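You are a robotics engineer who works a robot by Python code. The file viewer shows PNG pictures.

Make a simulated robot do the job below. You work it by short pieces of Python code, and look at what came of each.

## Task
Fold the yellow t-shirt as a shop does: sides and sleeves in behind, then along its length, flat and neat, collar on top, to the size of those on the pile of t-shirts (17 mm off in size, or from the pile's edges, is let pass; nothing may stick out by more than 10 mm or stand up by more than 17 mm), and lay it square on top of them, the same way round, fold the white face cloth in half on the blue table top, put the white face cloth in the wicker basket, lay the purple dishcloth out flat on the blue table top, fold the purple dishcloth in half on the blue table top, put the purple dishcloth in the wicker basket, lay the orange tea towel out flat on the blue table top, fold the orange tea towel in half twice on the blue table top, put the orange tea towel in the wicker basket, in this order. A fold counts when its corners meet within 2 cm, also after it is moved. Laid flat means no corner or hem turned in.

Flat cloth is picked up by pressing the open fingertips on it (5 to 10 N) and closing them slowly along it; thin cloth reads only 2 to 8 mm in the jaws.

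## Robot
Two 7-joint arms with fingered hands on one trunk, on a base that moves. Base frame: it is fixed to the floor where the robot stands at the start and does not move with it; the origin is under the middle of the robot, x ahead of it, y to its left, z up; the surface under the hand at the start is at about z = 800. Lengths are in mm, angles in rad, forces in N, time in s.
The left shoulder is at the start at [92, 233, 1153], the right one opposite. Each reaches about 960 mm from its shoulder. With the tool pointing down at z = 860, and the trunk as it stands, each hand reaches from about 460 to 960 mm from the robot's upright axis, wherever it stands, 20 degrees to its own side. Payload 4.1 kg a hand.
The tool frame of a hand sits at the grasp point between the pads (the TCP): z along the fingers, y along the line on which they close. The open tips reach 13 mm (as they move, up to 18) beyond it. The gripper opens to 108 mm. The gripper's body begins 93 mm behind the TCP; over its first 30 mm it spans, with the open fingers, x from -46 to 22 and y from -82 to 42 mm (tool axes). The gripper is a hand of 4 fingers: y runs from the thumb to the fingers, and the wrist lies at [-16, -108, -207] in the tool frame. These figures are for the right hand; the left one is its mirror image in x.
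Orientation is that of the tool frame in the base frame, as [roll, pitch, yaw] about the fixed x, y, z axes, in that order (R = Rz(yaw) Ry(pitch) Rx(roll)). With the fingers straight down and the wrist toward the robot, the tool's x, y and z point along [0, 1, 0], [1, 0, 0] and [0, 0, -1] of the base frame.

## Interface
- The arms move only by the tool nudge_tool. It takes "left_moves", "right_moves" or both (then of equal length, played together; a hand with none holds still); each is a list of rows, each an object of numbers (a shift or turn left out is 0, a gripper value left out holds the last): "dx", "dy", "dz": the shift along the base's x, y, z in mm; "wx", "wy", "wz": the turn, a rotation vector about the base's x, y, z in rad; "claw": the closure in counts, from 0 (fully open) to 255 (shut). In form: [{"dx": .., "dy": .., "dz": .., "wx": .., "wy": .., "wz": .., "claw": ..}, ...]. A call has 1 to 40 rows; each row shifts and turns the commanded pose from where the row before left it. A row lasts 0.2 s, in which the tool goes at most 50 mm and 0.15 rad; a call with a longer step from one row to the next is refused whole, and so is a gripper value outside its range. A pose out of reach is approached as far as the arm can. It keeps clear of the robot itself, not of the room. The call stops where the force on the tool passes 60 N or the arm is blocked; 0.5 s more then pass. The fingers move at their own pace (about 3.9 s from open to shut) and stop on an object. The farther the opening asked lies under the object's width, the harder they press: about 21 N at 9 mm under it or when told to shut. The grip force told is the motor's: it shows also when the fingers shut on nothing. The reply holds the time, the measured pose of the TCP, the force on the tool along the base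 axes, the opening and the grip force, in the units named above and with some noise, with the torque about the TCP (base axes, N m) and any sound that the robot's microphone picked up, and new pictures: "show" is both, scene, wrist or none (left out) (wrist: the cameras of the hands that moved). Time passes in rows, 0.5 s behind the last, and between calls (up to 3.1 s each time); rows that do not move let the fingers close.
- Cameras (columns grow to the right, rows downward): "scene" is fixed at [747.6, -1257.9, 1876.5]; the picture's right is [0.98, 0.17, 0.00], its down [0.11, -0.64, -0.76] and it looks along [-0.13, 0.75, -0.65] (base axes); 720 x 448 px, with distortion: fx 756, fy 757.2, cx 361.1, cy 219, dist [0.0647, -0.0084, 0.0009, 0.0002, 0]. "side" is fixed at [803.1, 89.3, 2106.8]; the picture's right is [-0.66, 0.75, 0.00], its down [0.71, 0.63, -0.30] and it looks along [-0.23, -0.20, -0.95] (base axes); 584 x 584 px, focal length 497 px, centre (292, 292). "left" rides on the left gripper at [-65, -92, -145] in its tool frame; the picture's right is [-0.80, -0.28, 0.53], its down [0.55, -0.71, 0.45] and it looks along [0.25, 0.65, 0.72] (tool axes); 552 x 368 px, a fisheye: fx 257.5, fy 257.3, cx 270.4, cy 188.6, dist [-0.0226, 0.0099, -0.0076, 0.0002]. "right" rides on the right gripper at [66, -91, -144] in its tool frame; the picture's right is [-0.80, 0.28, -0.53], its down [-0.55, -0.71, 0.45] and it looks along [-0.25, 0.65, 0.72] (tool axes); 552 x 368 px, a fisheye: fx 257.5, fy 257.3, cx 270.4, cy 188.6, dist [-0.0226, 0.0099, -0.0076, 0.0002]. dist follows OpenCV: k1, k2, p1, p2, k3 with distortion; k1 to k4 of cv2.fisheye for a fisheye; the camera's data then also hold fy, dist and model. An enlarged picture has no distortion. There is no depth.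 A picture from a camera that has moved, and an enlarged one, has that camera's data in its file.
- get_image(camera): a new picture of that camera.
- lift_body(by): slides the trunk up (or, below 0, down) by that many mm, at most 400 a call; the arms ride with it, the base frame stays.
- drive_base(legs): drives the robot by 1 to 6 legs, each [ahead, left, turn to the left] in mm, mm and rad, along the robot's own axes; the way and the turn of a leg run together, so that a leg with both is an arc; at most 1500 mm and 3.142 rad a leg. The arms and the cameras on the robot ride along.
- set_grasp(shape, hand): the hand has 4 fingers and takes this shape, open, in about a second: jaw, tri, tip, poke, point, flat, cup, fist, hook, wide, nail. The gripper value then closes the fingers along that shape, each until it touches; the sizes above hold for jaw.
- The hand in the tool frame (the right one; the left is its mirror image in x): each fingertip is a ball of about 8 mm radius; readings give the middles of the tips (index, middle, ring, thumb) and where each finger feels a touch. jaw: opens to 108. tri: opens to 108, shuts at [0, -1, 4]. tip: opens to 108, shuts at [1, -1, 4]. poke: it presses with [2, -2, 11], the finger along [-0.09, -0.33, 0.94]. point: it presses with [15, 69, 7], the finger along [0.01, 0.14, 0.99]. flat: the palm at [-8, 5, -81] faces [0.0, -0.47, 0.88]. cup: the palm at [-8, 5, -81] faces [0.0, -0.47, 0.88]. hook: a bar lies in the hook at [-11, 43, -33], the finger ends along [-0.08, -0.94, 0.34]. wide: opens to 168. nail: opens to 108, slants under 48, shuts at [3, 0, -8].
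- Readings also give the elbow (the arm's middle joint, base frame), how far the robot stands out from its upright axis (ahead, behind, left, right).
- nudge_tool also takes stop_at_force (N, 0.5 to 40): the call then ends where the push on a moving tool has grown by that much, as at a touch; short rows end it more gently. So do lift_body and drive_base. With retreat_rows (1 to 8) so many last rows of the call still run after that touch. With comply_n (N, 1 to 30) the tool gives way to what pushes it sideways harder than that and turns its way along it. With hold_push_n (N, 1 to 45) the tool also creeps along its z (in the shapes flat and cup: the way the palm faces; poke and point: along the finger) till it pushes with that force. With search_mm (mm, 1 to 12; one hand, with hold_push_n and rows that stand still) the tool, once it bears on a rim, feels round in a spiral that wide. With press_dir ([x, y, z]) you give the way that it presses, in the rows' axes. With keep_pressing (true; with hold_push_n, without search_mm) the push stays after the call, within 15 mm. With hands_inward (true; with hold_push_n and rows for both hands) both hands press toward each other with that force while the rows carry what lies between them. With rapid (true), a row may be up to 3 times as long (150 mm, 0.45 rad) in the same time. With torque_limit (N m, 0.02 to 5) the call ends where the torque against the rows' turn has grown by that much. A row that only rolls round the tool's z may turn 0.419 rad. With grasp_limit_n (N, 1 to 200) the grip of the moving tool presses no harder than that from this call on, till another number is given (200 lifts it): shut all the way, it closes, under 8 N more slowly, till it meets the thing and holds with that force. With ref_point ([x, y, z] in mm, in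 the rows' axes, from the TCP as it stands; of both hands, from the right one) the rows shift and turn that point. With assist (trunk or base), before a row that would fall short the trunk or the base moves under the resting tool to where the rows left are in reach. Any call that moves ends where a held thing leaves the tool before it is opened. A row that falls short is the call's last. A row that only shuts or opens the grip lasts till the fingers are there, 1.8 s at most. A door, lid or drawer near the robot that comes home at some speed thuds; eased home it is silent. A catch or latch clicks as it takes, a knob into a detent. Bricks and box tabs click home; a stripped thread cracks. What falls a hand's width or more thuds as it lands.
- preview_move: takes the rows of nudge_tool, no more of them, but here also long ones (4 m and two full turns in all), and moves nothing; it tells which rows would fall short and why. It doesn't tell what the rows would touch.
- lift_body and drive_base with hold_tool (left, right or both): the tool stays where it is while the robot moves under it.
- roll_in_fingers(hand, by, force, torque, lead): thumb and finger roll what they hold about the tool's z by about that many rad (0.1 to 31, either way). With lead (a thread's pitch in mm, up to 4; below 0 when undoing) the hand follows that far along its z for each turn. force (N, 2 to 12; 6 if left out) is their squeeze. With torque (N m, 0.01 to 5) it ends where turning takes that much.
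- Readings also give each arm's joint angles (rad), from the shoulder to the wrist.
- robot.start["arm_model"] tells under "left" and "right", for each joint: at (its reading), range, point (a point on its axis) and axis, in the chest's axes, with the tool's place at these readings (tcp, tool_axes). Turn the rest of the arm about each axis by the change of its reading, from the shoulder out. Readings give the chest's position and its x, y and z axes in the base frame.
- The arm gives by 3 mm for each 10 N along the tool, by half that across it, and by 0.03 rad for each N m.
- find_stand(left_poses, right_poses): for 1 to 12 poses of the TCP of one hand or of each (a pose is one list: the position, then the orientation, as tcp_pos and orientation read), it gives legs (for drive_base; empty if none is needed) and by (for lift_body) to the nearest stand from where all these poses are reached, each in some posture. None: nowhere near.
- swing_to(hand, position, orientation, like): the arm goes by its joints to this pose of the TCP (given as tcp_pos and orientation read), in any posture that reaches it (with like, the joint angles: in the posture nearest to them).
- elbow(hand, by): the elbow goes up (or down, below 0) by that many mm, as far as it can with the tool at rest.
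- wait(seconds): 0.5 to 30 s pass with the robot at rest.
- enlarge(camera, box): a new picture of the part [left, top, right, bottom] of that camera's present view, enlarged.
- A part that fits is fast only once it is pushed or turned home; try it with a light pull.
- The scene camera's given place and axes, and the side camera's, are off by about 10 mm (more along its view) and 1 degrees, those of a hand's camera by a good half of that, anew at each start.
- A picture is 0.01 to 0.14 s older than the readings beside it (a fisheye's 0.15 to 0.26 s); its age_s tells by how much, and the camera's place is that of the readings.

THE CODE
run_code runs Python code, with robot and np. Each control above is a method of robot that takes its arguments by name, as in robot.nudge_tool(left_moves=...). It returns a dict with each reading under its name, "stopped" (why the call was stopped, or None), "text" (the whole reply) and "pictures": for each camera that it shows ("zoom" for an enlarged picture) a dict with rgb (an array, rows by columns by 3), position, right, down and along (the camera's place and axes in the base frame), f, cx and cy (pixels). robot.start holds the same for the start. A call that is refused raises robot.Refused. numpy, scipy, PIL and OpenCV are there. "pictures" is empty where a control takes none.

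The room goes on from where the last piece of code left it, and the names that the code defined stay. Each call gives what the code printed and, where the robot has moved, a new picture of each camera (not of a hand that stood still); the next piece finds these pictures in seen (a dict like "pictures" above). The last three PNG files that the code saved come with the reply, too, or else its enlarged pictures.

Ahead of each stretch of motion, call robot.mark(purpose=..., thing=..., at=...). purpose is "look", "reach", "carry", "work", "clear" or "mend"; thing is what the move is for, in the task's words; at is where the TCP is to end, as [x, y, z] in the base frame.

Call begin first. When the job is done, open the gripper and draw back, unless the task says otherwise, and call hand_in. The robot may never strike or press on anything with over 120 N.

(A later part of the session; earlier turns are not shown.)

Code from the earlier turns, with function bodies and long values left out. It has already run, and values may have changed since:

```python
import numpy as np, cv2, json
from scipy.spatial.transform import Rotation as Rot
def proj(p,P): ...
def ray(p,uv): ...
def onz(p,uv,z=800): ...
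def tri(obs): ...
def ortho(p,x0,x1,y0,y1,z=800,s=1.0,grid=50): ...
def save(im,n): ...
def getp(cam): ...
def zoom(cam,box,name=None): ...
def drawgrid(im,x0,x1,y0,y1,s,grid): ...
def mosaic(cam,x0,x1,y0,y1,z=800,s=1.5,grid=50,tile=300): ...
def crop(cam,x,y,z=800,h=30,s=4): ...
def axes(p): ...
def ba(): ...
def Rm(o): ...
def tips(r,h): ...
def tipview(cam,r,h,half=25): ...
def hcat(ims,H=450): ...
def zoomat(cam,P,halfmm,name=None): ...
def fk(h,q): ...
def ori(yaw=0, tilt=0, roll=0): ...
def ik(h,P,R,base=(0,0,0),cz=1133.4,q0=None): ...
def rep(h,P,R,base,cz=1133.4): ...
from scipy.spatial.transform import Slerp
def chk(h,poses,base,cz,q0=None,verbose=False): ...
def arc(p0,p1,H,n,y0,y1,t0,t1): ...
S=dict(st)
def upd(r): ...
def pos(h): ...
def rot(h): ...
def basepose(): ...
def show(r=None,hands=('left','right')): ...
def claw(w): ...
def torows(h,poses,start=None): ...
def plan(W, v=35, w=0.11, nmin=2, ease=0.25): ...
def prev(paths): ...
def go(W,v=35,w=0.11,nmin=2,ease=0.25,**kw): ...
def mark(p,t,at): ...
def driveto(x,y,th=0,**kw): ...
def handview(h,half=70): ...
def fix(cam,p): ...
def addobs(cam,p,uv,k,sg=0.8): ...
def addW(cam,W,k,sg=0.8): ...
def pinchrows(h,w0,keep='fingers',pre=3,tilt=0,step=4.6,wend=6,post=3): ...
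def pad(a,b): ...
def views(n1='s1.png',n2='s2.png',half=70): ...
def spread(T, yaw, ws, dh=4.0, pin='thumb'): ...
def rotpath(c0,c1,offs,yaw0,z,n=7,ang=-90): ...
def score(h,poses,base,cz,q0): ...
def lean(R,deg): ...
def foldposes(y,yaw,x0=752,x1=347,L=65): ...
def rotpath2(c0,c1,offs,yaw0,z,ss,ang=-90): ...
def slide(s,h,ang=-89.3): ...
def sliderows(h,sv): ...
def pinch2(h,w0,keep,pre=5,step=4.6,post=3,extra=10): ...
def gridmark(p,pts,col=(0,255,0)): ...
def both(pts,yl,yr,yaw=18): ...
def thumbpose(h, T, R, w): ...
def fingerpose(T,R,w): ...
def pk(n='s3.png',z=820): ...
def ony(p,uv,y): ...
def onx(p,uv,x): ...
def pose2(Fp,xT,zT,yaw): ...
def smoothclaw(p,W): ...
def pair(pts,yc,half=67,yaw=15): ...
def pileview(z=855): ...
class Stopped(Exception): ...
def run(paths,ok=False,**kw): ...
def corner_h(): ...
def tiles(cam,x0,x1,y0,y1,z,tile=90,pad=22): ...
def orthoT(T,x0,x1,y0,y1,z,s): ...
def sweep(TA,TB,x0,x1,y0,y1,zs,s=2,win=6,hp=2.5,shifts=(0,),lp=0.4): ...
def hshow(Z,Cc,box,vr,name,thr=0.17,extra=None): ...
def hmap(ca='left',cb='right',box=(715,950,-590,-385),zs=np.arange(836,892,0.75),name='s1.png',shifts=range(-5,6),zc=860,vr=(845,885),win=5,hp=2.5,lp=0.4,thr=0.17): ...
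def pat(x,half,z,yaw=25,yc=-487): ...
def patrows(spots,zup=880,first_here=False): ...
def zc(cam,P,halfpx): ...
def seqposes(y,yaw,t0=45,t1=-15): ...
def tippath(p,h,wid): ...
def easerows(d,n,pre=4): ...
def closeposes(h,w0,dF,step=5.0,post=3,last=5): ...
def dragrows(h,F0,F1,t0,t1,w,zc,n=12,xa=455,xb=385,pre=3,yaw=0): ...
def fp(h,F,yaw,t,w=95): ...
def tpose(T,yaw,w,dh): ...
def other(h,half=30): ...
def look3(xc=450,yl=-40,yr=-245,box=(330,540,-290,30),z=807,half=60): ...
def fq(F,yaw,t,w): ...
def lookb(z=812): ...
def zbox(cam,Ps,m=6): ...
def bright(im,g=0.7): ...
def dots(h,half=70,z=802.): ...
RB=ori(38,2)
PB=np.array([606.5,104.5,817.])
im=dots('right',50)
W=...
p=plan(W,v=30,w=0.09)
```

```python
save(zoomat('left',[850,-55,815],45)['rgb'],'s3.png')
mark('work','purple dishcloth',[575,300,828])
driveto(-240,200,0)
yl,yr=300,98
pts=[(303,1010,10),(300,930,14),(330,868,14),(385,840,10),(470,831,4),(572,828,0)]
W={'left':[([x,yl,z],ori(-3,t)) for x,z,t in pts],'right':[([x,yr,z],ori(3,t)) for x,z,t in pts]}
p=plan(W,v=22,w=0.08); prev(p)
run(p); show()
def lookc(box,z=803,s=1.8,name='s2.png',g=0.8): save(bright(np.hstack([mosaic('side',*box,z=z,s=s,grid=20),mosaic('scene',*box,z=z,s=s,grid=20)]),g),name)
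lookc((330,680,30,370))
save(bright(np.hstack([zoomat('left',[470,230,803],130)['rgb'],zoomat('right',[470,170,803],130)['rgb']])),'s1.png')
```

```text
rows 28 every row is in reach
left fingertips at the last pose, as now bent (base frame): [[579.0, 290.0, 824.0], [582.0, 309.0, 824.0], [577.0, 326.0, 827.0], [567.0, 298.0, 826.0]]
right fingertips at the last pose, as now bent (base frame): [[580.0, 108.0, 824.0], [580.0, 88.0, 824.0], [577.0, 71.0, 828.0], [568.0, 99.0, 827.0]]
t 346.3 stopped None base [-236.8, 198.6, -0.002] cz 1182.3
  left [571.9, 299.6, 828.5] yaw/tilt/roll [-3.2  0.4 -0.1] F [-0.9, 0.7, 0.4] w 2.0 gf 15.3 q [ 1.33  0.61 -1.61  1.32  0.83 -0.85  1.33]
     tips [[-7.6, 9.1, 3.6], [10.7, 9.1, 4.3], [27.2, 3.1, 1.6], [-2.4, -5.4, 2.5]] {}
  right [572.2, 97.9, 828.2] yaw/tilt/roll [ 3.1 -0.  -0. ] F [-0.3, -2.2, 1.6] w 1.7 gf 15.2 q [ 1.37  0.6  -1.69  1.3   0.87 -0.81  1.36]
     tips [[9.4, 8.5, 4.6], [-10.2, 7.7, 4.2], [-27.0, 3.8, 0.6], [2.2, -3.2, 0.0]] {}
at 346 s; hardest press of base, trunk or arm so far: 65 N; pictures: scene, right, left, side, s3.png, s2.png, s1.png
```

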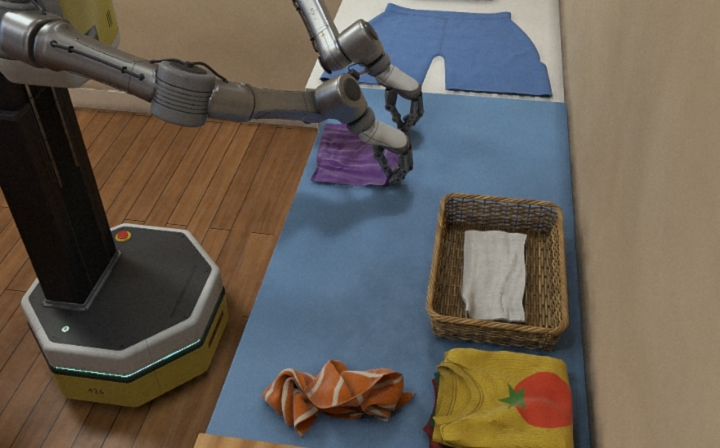

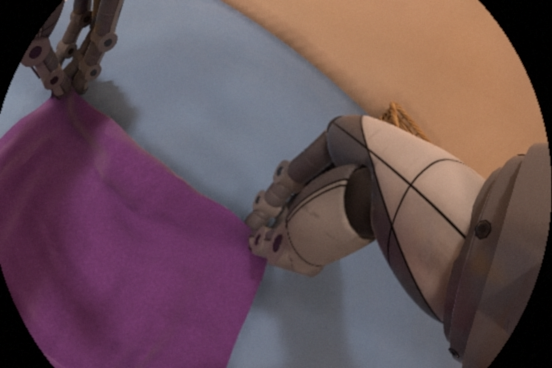

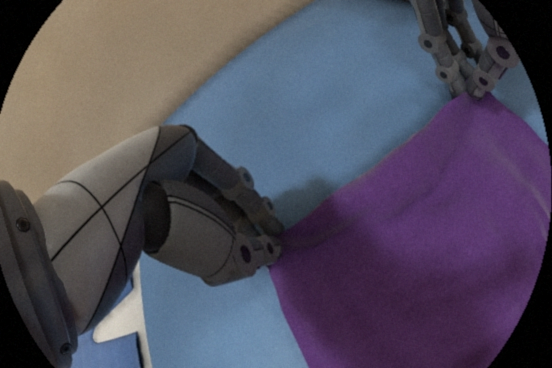

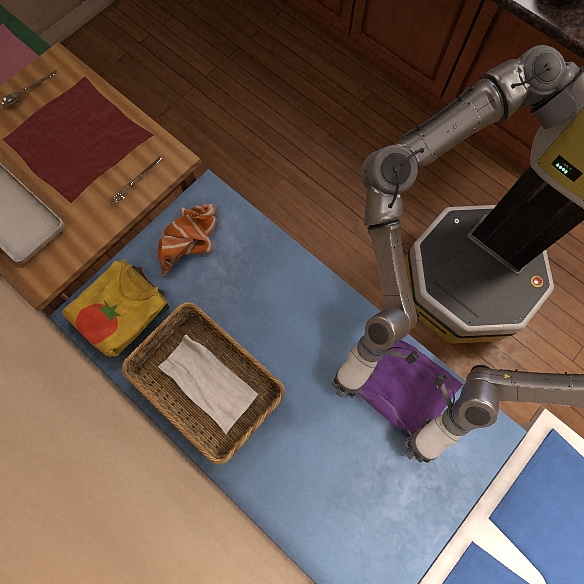

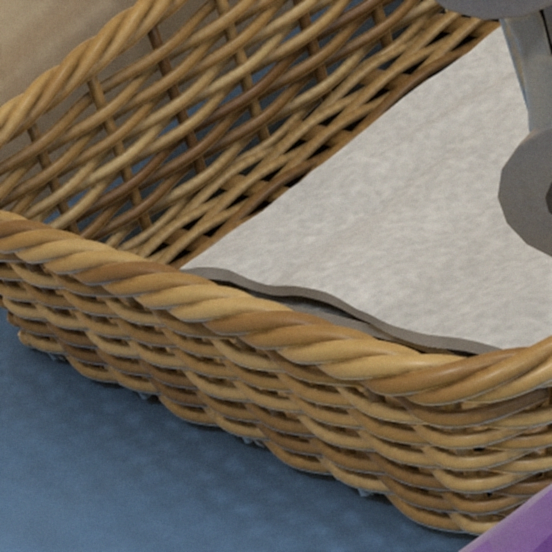

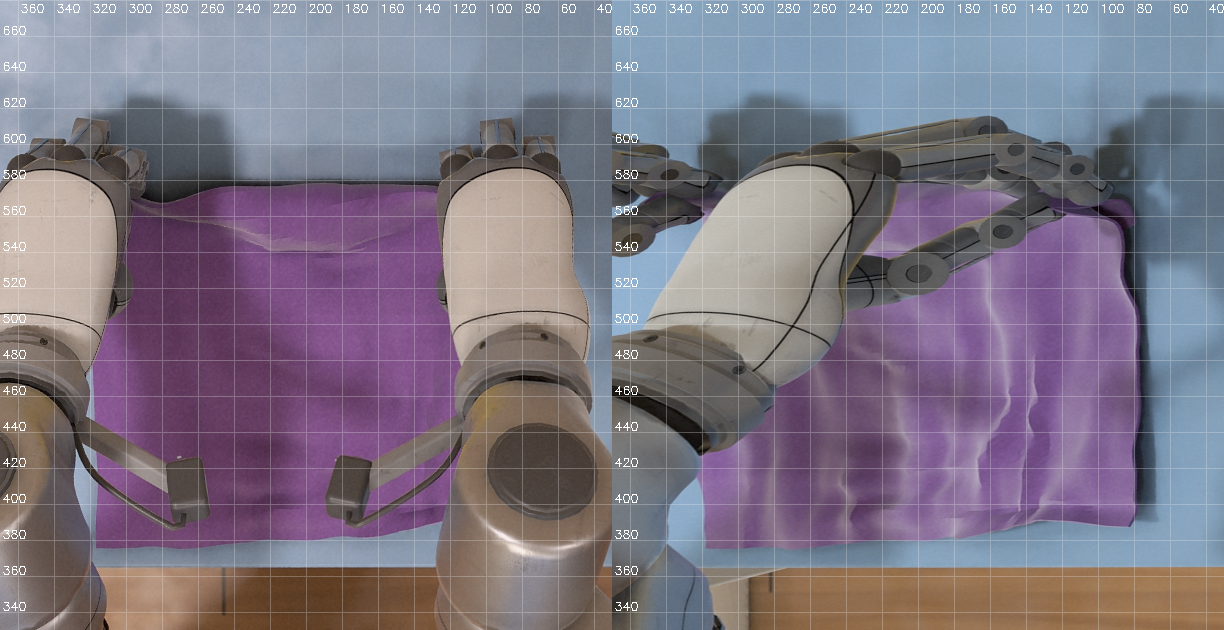

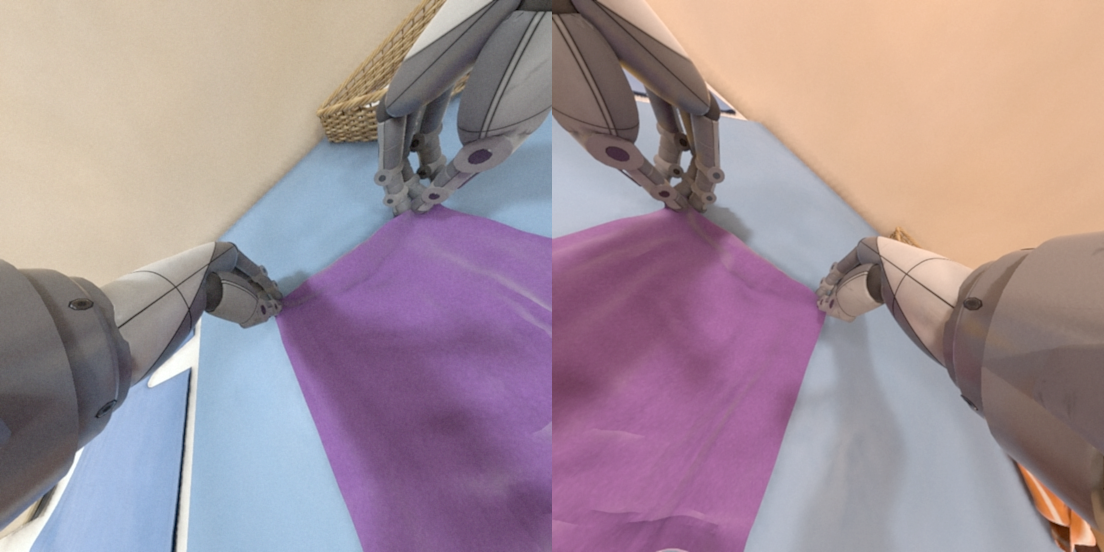

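```python
save(bright(hcat([zoomat('scene',[570,90,812],45)['rgb'],zoomat('scene',[570,280,812],55)['rgb']])),'s2.png')
save(bright(np.hstack([zoomat('left',[570,110,812],40)['rgb'],zoomat('right',[570,290,812],40)['rgb']])),'s1.png')
Z,Cc=hmap('left','right',box=(480,600,110,290),zs=np.arange(798,840,0.5),name='s3.png',zc=812,vr=(800,835),win=7,hp=4,lp=0.6,thr=0.1)
```

```text
shift scores [0.183 0.2   0.221 0.25  0.289 0.341 0.397 0.444 0.463 0.443 0.396]
at 346 s; hardest press of base, trunk or arm so far: 65 N; pictures: s2.png, s1.png, s3.png
```

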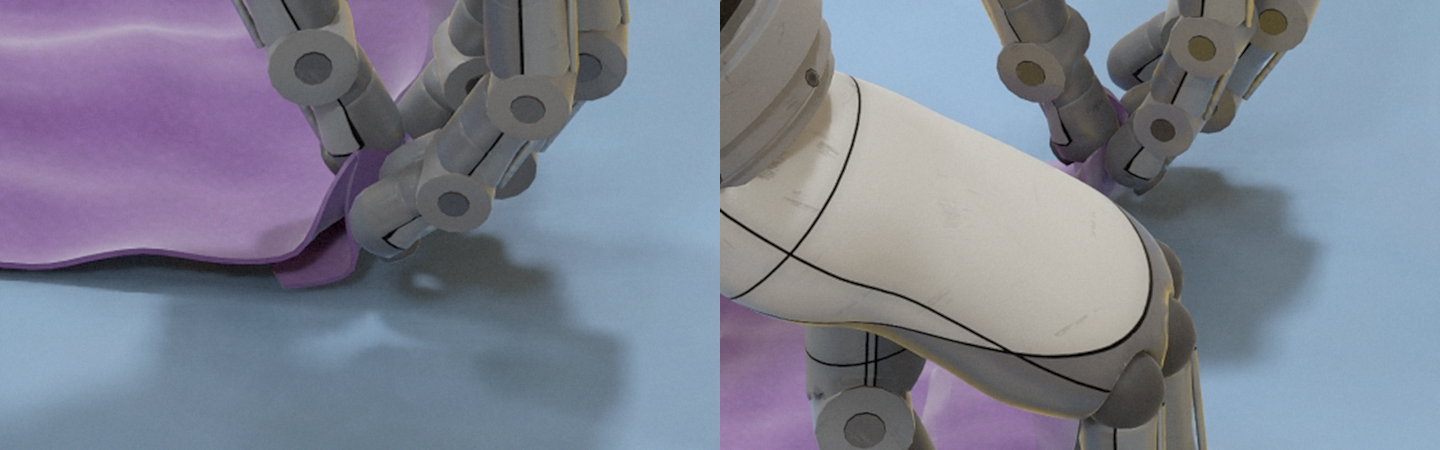

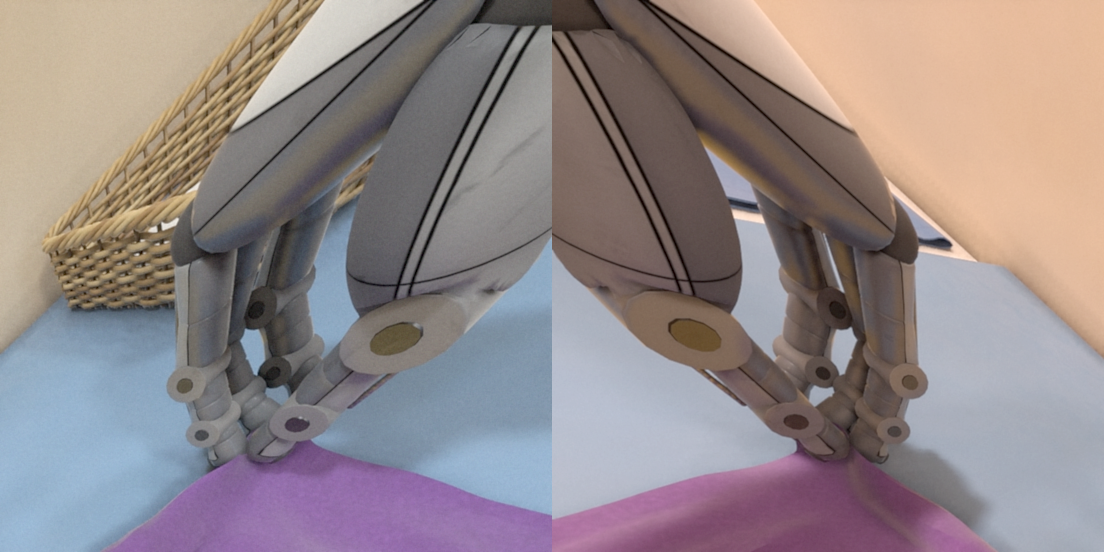

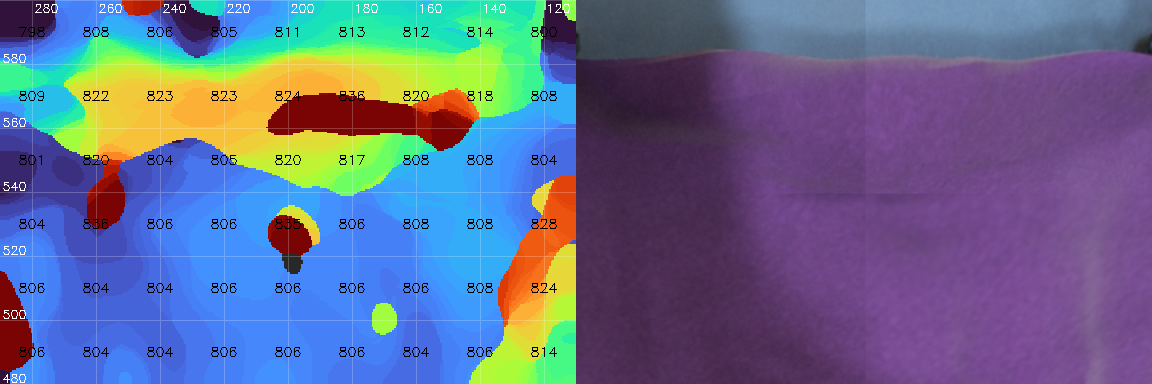

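```python
yl,yr=301,97
pts=[(577,848,12),(590,860,36)]
W={'left':[([x,yl,z],ori(-3,t)) for x,z,t in pts],'right':[([x,yr,z],ori(3,t)) for x,z,t in pts]}
p=plan(W,v=12,w=0.11); prev(p)
mark('work','purple dishcloth',W['left'][-1][0])
run(p); show()
save(bright(hcat([zoomat('scene',[585,90,835],50)['rgb'],zoomat('scene',[585,260,835],70)['rgb']])),'s1.png')
lookc((330,680,30,370))
```

```text
rows 8 every row is in reach
left fingertips at the last pose, as now bent (base frame): [[599.0, 293.0, 862.0], [600.0, 310.0, 862.0], [594.0, 328.0, 861.0], [587.0, 299.0, 856.0]]
right fingertips at the last pose, as now bent (base frame): [[598.0, 107.0, 862.0], [599.0, 87.0, 861.0], [594.0, 70.0, 862.0], [587.0, 99.0, 857.0]]
t 348.4 stopped None base [-236.8, 198.6, -0.002] cz 1181.2
  left [589.3, 300.5, 859.8] yaw/tilt/roll [-2.7 35.7  0.1] F [0.8, 2.9, 1.3] w 1.7 gf 14.7 q [ 1.08  0.65 -1.5   1.38 -0.24 -0.9   1.9 ]
     tips [[-7.6, 9.1, 3.6], [9.5, 8.5, 4.8], [27.2, 3.1, 1.6], [-2.4, -5.4, 2.5]] {}
  right [589.2, 97.6, 859.6] yaw/tilt/roll [ 3. 36.  0.] F [-0.6, 0.1, -1.0] w 1.7 gf 14.9 q [ 1.12  0.65 -1.57  1.37 -0.23 -0.9   1.96]
     tips [[9.4, 8.5, 4.6], [-10.2, 7.7, 4.2], [-27.0, 3.8, 0.6], [2.2, -3.2, 0.0]] {}
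at 349 s; hardest press of base, trunk or arm so far: 65 N; pictures: scene, right, left, side, s1.png, s2.png
```

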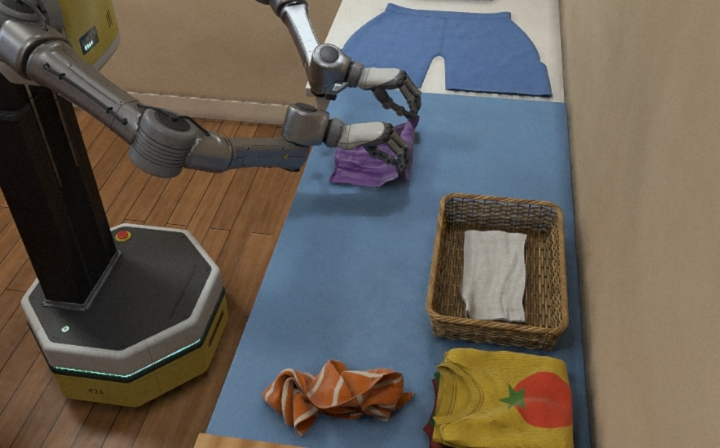

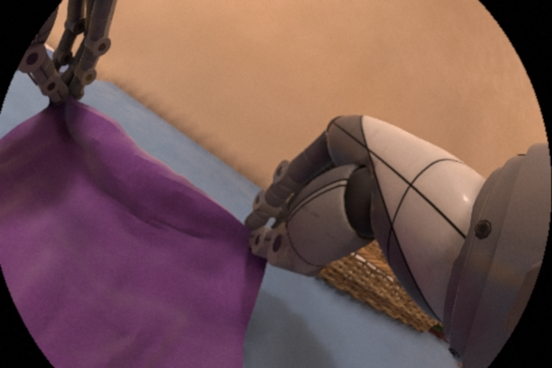

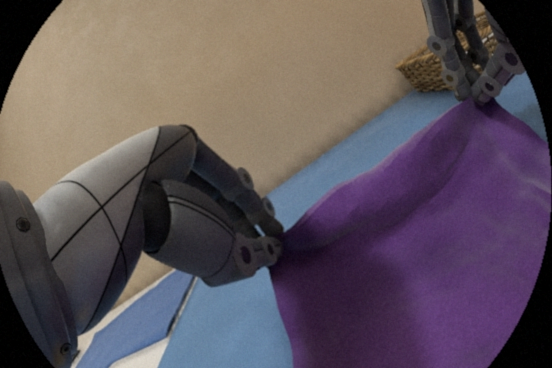

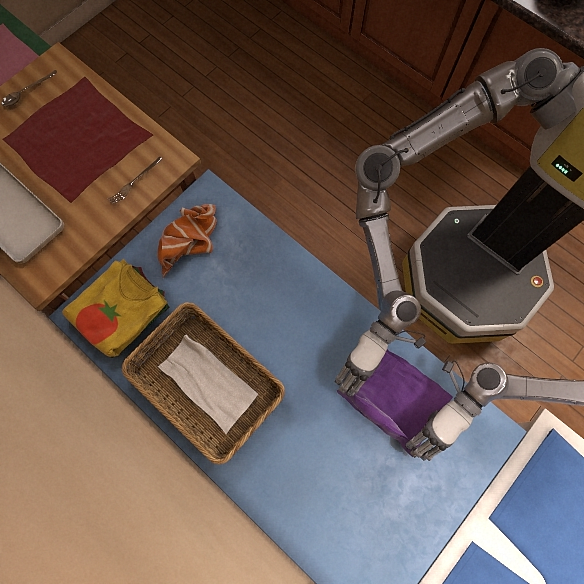

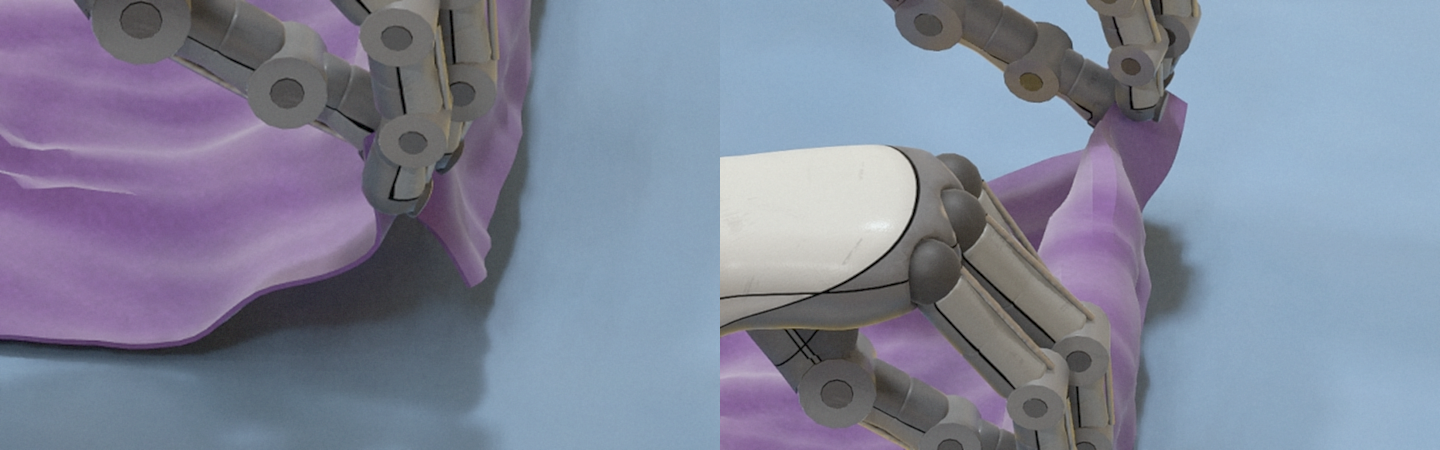

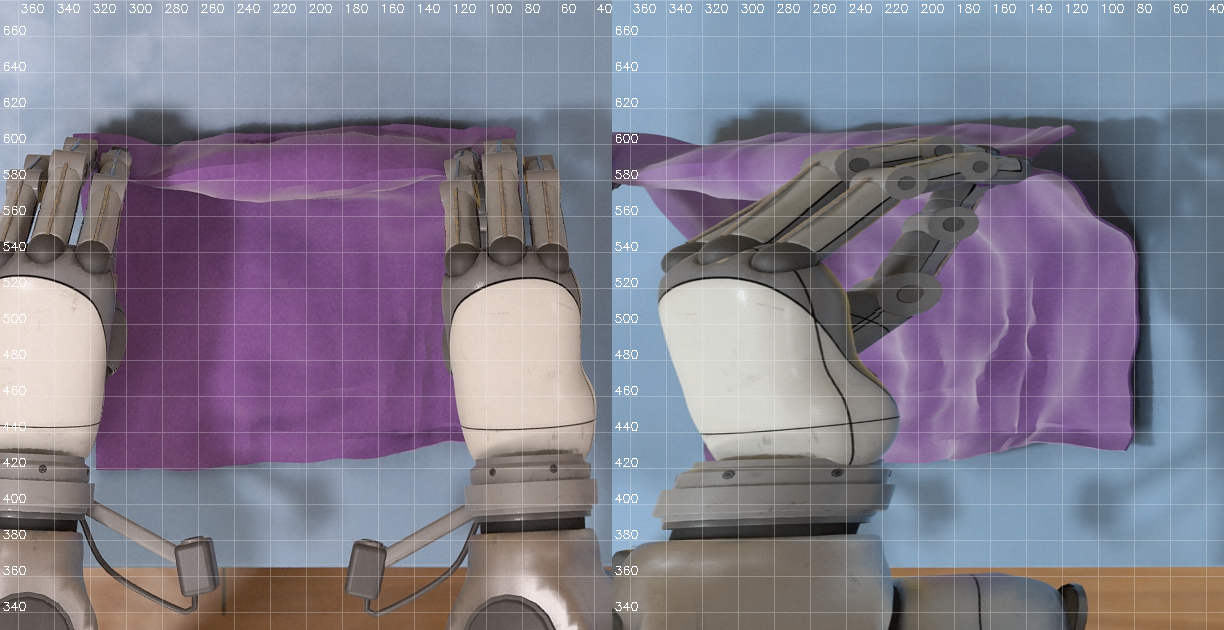

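```python
pts=[(606,847,36),(613,833,36),(610,822,30),(611,817.5,14),(624,815.5,3)]
W={'left':[([x,yl,z],ori(-3,t)) for x,z,t in pts],'right':[([x,yr,z],ori(3,t)) for x,z,t in pts]}
p=plan(W,v=9,w=0.1); prev(p)
mark('work','purple dishcloth',W['left'][-1][0])
run(p); show(); print(np.round(tips(S,'left'),1),np.round(tips(S,'right'),1))
save(bright(hcat([zoomat('scene',[620,90,810],45)['rgb'],zoomat('scene',[620,280,810],60)['rgb']])),'s1.png')
lookc((360,710,30,370))
```

```text
rows 14 every row is in reach
left fingertips at the last pose, as now bent (base frame): [[634.0, 293.0, 812.0], [633.0, 310.0, 812.0], [629.0, 328.0, 815.0], [620.0, 300.0, 814.0]]
right fingertips at the last pose, as now bent (base frame): [[633.0, 107.0, 812.0], [633.0, 86.0, 812.0], [629.0, 69.0, 816.0], [621.0, 98.0, 815.0]]
t 352.8 stopped None base [-236.8, 198.6, -0.002] cz 1182.6
  left [625.3, 301.1, 816.5] yaw/tilt/roll [-3.1  3.  -0.1] F [-1.4, 1.2, 2.5] w 0.7 gf 14.8 q [ 1.36  0.48 -1.72  1.02  0.95 -0.67  1.24]
     tips [[-9.0, 8.9, 5.0], [10.4, 7.2, 4.8], [27.6, 1.5, 0.2], [-2.4, -5.4, 2.5]] {}
  right [624.6, 96.1, 815.4] yaw/tilt/roll [ 3.  3. -0.] F [-0.3, -0.6, 1.4] w 1.4 gf 14.8 q [ 1.38  0.47 -1.76  1.01  0.96 -0.66  1.26]
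     tips [[9.4, 8.5, 4.6], [-8.7, 8.3, 4.0], [-26.9, 3.2, 0.3], [2.2, -3.2, 0.0]] {}
[[634.  291.6 812. ]
 [633.3 311.1 812.1]
 [628.3 328.6 816.3]
 [619.9 299.  813.7]] [[632.8 105.9 811.3]
 [633.5  87.9 811.8]
 [629.2  69.4 815.3]
 [621.3  98.1 815.2]]
at 353 s; hardest press of base, trunk or arm so far: 65 N; pictures: scene, right, left, side, s1.png, s2.png
```

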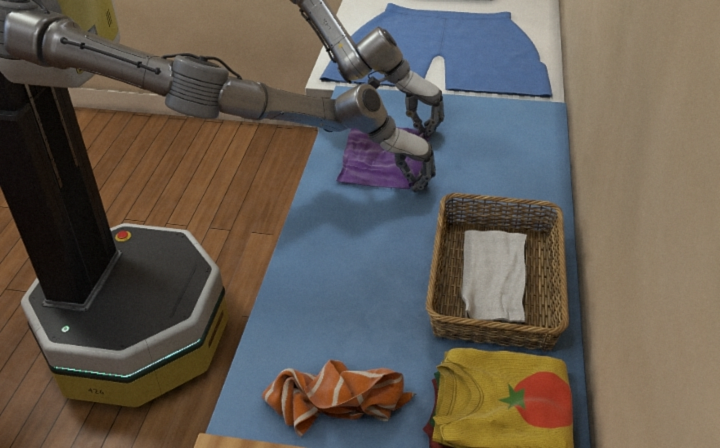

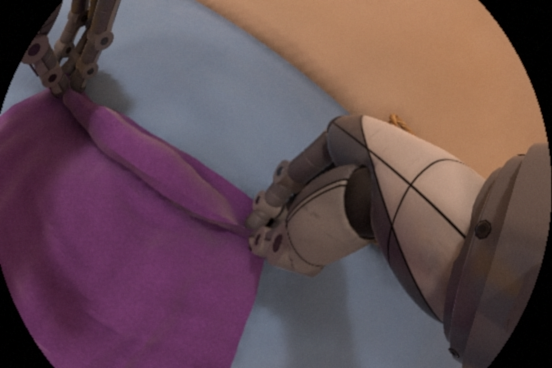

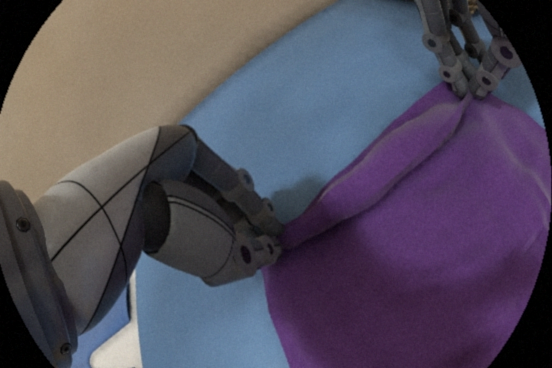

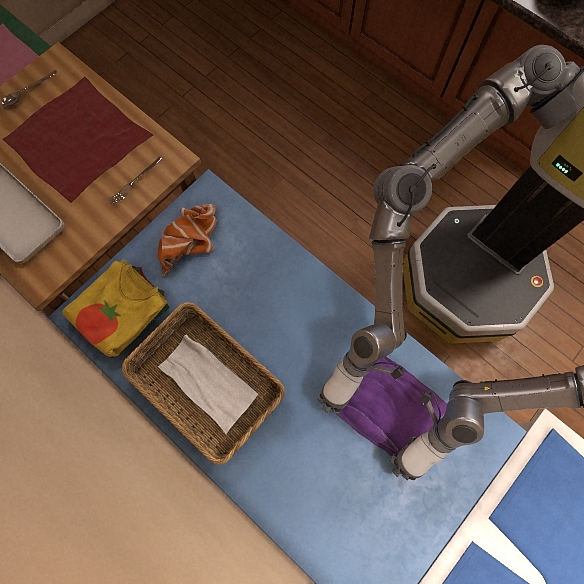

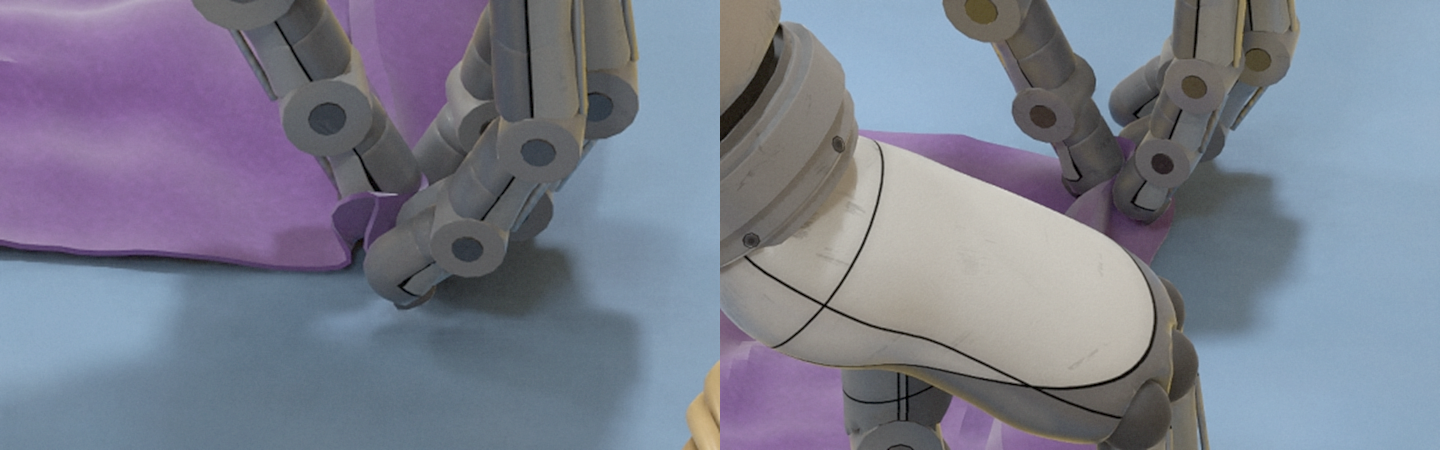

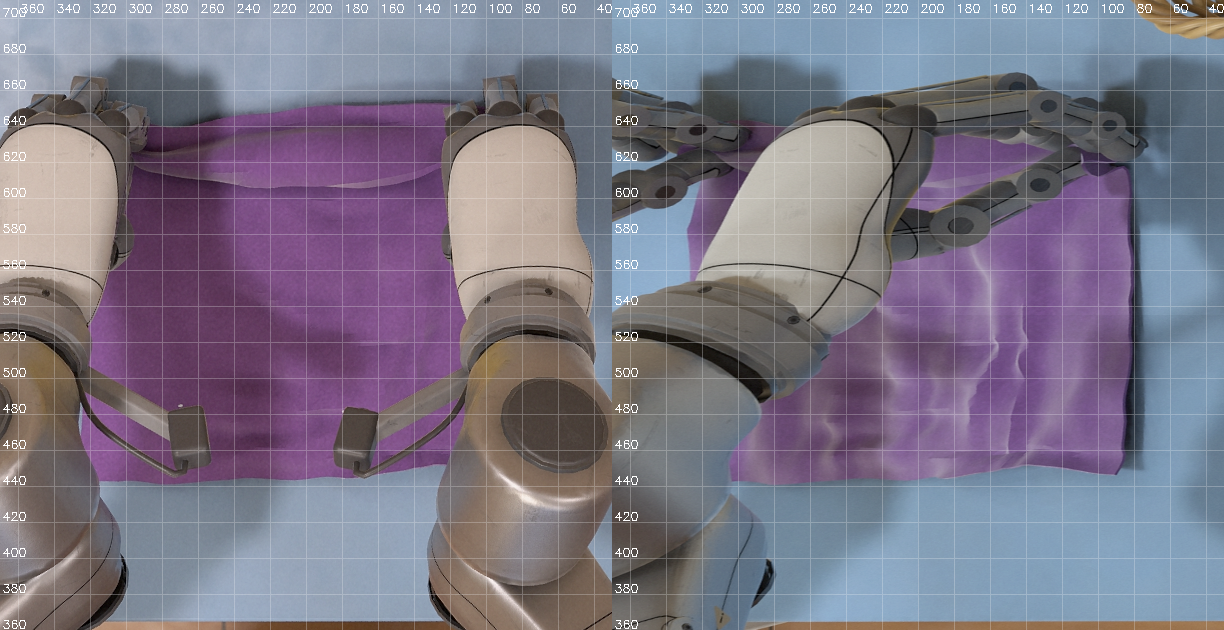

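```python
p={}
for h,y,yaw in (('left',301,-2),('right',97,2)):
    out=[]
    for w in (5,10,15,20,25,30,35,40,45):
        R=ori(yaw,2); out.append((np.array([616,y,811.0])-R@[0,-(w/2+8),3],R,claw(w)))
    P,R,_=out[-1]
    out+=[(P+[2,0,1],R,claw(95)),(P+[3,0,8],R,claw(95)),(P+[0,0,24],R,claw(95))]
    tg=fp(h,[{'left':469,'right':474}[h],{'left':295,'right':103}[h],850],yaw*0,0,95)
    for a,z in ((0.06,858),(0.19,870),(0.37,875),(0.57,874),(0.76,868),(0.9,861),(0.97,856),(1,854)):
        Q=P+(tg[0]-P)*a; Q[2]=z; out.append((Q,Slerp([0,1],Rot.from_matrix([R,tg[1]]))(a).as_matrix(),claw(95)))
    p[h]=out
prev(p)
mark('clear','purple dishcloth',p['left'][-1][0])
run(p); show()
save(bright(hcat([zoomat('scene',[620,130,805],80)['rgb'],zoomat('scene',[620,280,805],80)['rgb']])),'s1.png')
lookc((380,730,30,370))
```

```text
rows 20 every row is in reach
left fingertips at the last pose, as now bent (base frame): [[422.0, 286.0, 848.0], [420.0, 305.0, 849.0], [415.0, 322.0, 852.0], [408.0, 293.0, 851.0]]
right fingertips at the last pose, as now bent (base frame): [[427.0, 113.0, 850.0], [426.0, 94.0, 850.0], [421.0, 76.0, 854.0], [415.0, 105.0, 853.0]]
t 358.0 stopped None base [-236.8, 198.6, -0.002] cz 1179.4
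  left [413.0, 295.8, 853.0] yaw/tilt/roll [-0.2 -0.  -0. ] F [-0.4, 0.5, 0.8] w 93.5 gf 0.0 q [ 1.38  0.84 -1.73  1.98  0.62 -1.14  1.79]
     tips [[-8.9, 55.2, 3.2], [9.2, 54.7, 4.4], [27.6, 55.2, 1.0], [6.3, -54.5, 1.5]] {}
  right [418.1, 103.4, 854.2] yaw/tilt/roll [ 0.1 -0.1  0.1] F [0.6, -0.5, -0.2] w 94.5 gf 0.0 q [ 1.44  0.82 -1.79  1.96  0.64 -1.1   1.82]
     tips [[8.9, 55.1, 4.2], [-9.4, 55.0, 4.7], [-27.5, 55.9, -1.0], [-6.7, -55.3, 1.6]] {}
at 358 s; hardest press of base, trunk or arm so far: 65 N; pictures: scene, right, left, side, s1.png, s2.png
```

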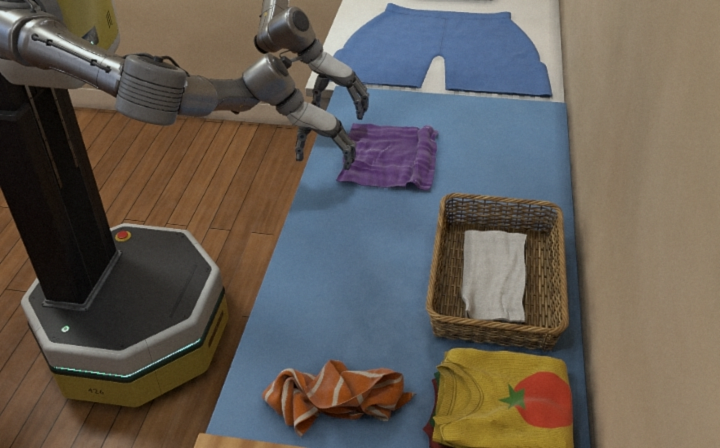

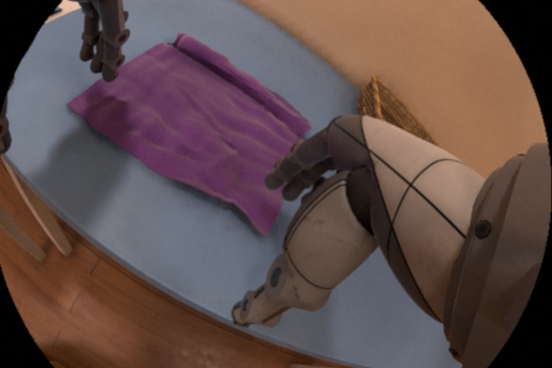

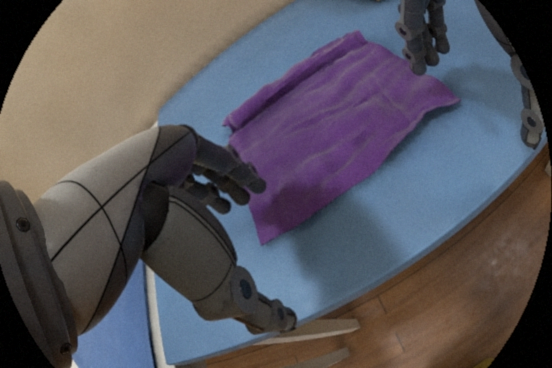

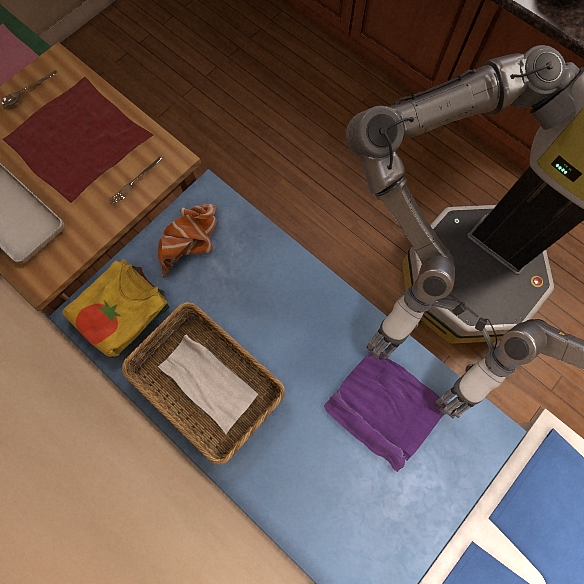

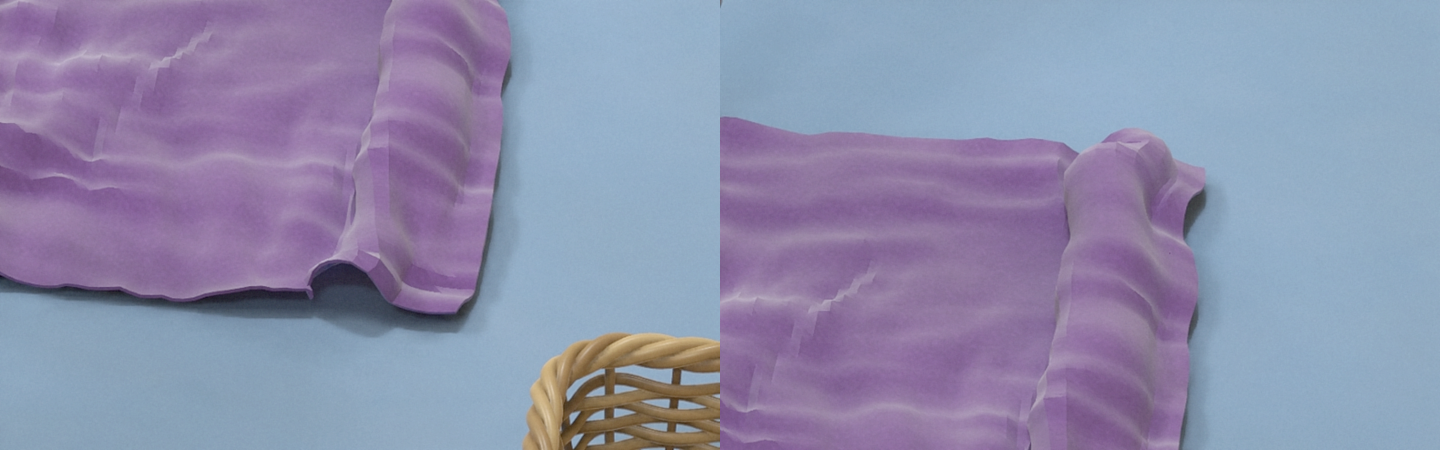

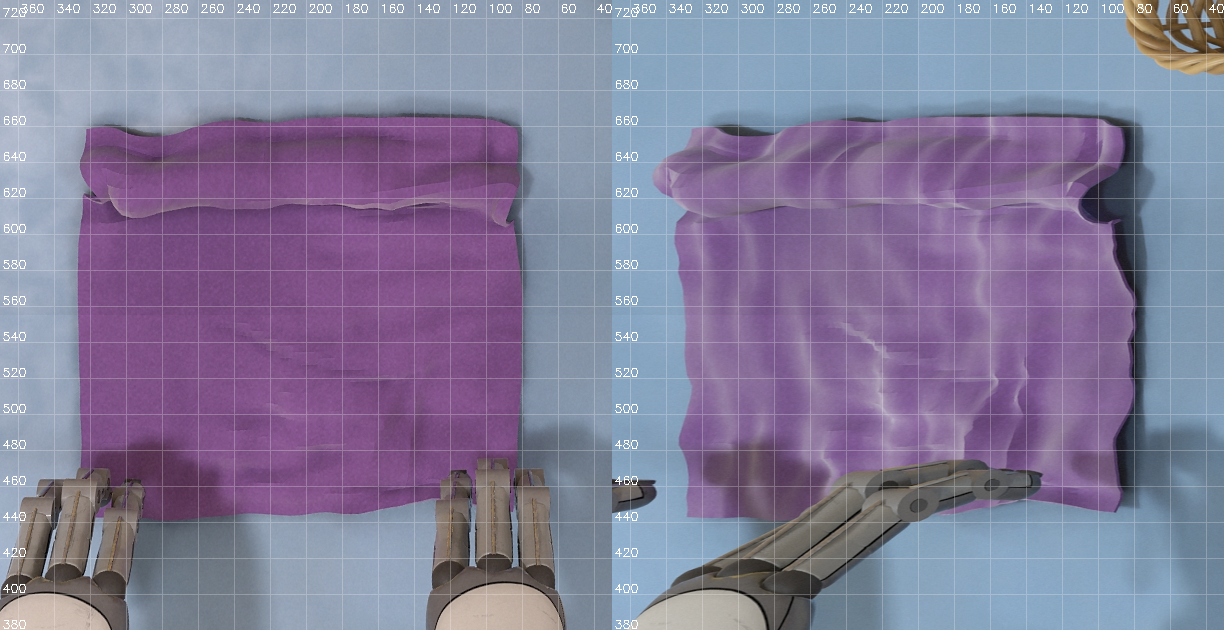

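```python
Rs=ori(0,2)
PS={'left':np.array([621,303,817.]),'right':np.array([625,104,817.])}
W={h:[((pos(h)+PS[h])/2+[0,0,38],Rs,claw(46)),(PS[h]+[-8,0,42],Rs),(PS[h]+[0,0,18],Rs),(PS[h],Rs)] for h in PS}
p=plan(W,v=26,w=0.1); print(len(p['left']))
mark('mend','purple dishcloth',PS['left'])
run(p); print(S['left_grip_width'],S['right_grip_width'])
rows=[dict(dz=-1.5),dict(dz=-1.)]+[dict(dx=0.)]*2+[dict(claw=claw(w)) for w in (51,56,61,66,71,76,81)]+[dict(dx=0.)]*2
upd(robot.nudge_tool(left_moves=rows,right_moves=rows,hold_push_n=5)); show(); print(np.round(tips(S,'left'),1),np.round(tips(S,'right'),1))
save(bright(hcat([zoomat('scene',[620,110,805],60)['rgb'],zoomat('scene',[620,280,805],70)['rgb']])),'s1.png')
lookc((380,730,30,370))
```

```text
13
45.2 46.2
t 365.7 stopped None base [-236.8, 198.6, -0.002] cz 1182.4
  left [620.6, 302.1, 813.3] yaw/tilt/roll [0.4 1.8 0. ] F [-1.2, -0.8, 4.2] w 81.6 gf 0.0 q [ 1.36  0.47 -1.71  1.02  0.95 -0.73  1.28]
     tips [[-8.3, 48.7, 3.3], [9.8, 48.3, 5.0], [27.5, 48.0, 1.5], [6.3, -50.5, 1.7]] {}
  right [624.8, 104.5, 813.8] yaw/tilt/roll [-0.2  1.6  0.1] F [-0.2, -0.4, 5.0] w 83.6 gf 0.1 q [ 1.4   0.42 -1.77  0.96  1.02 -0.7   1.28]
     tips [[9.2, 47.6, 4.2], [-10.1, 47.4, 3.1], [-28.0, 48.6, -0.1], [-5.8, -49.5, 3.4]] {}
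[[669.4 294.2 811.5]
 [669.  312.2 809.8]
 [668.4 329.9 813.3]
 [570.1 308.  810. ]] [[672.5 113.5 810.9]
 [672.2  94.2 812. ]
 [673.3  76.3 815.2]
 [575.4  98.9 809. ]]
at 366 s; hardest press of base, trunk or arm so far: 65 N; pictures: scene, right, left, side, s1.png, s2.png
```

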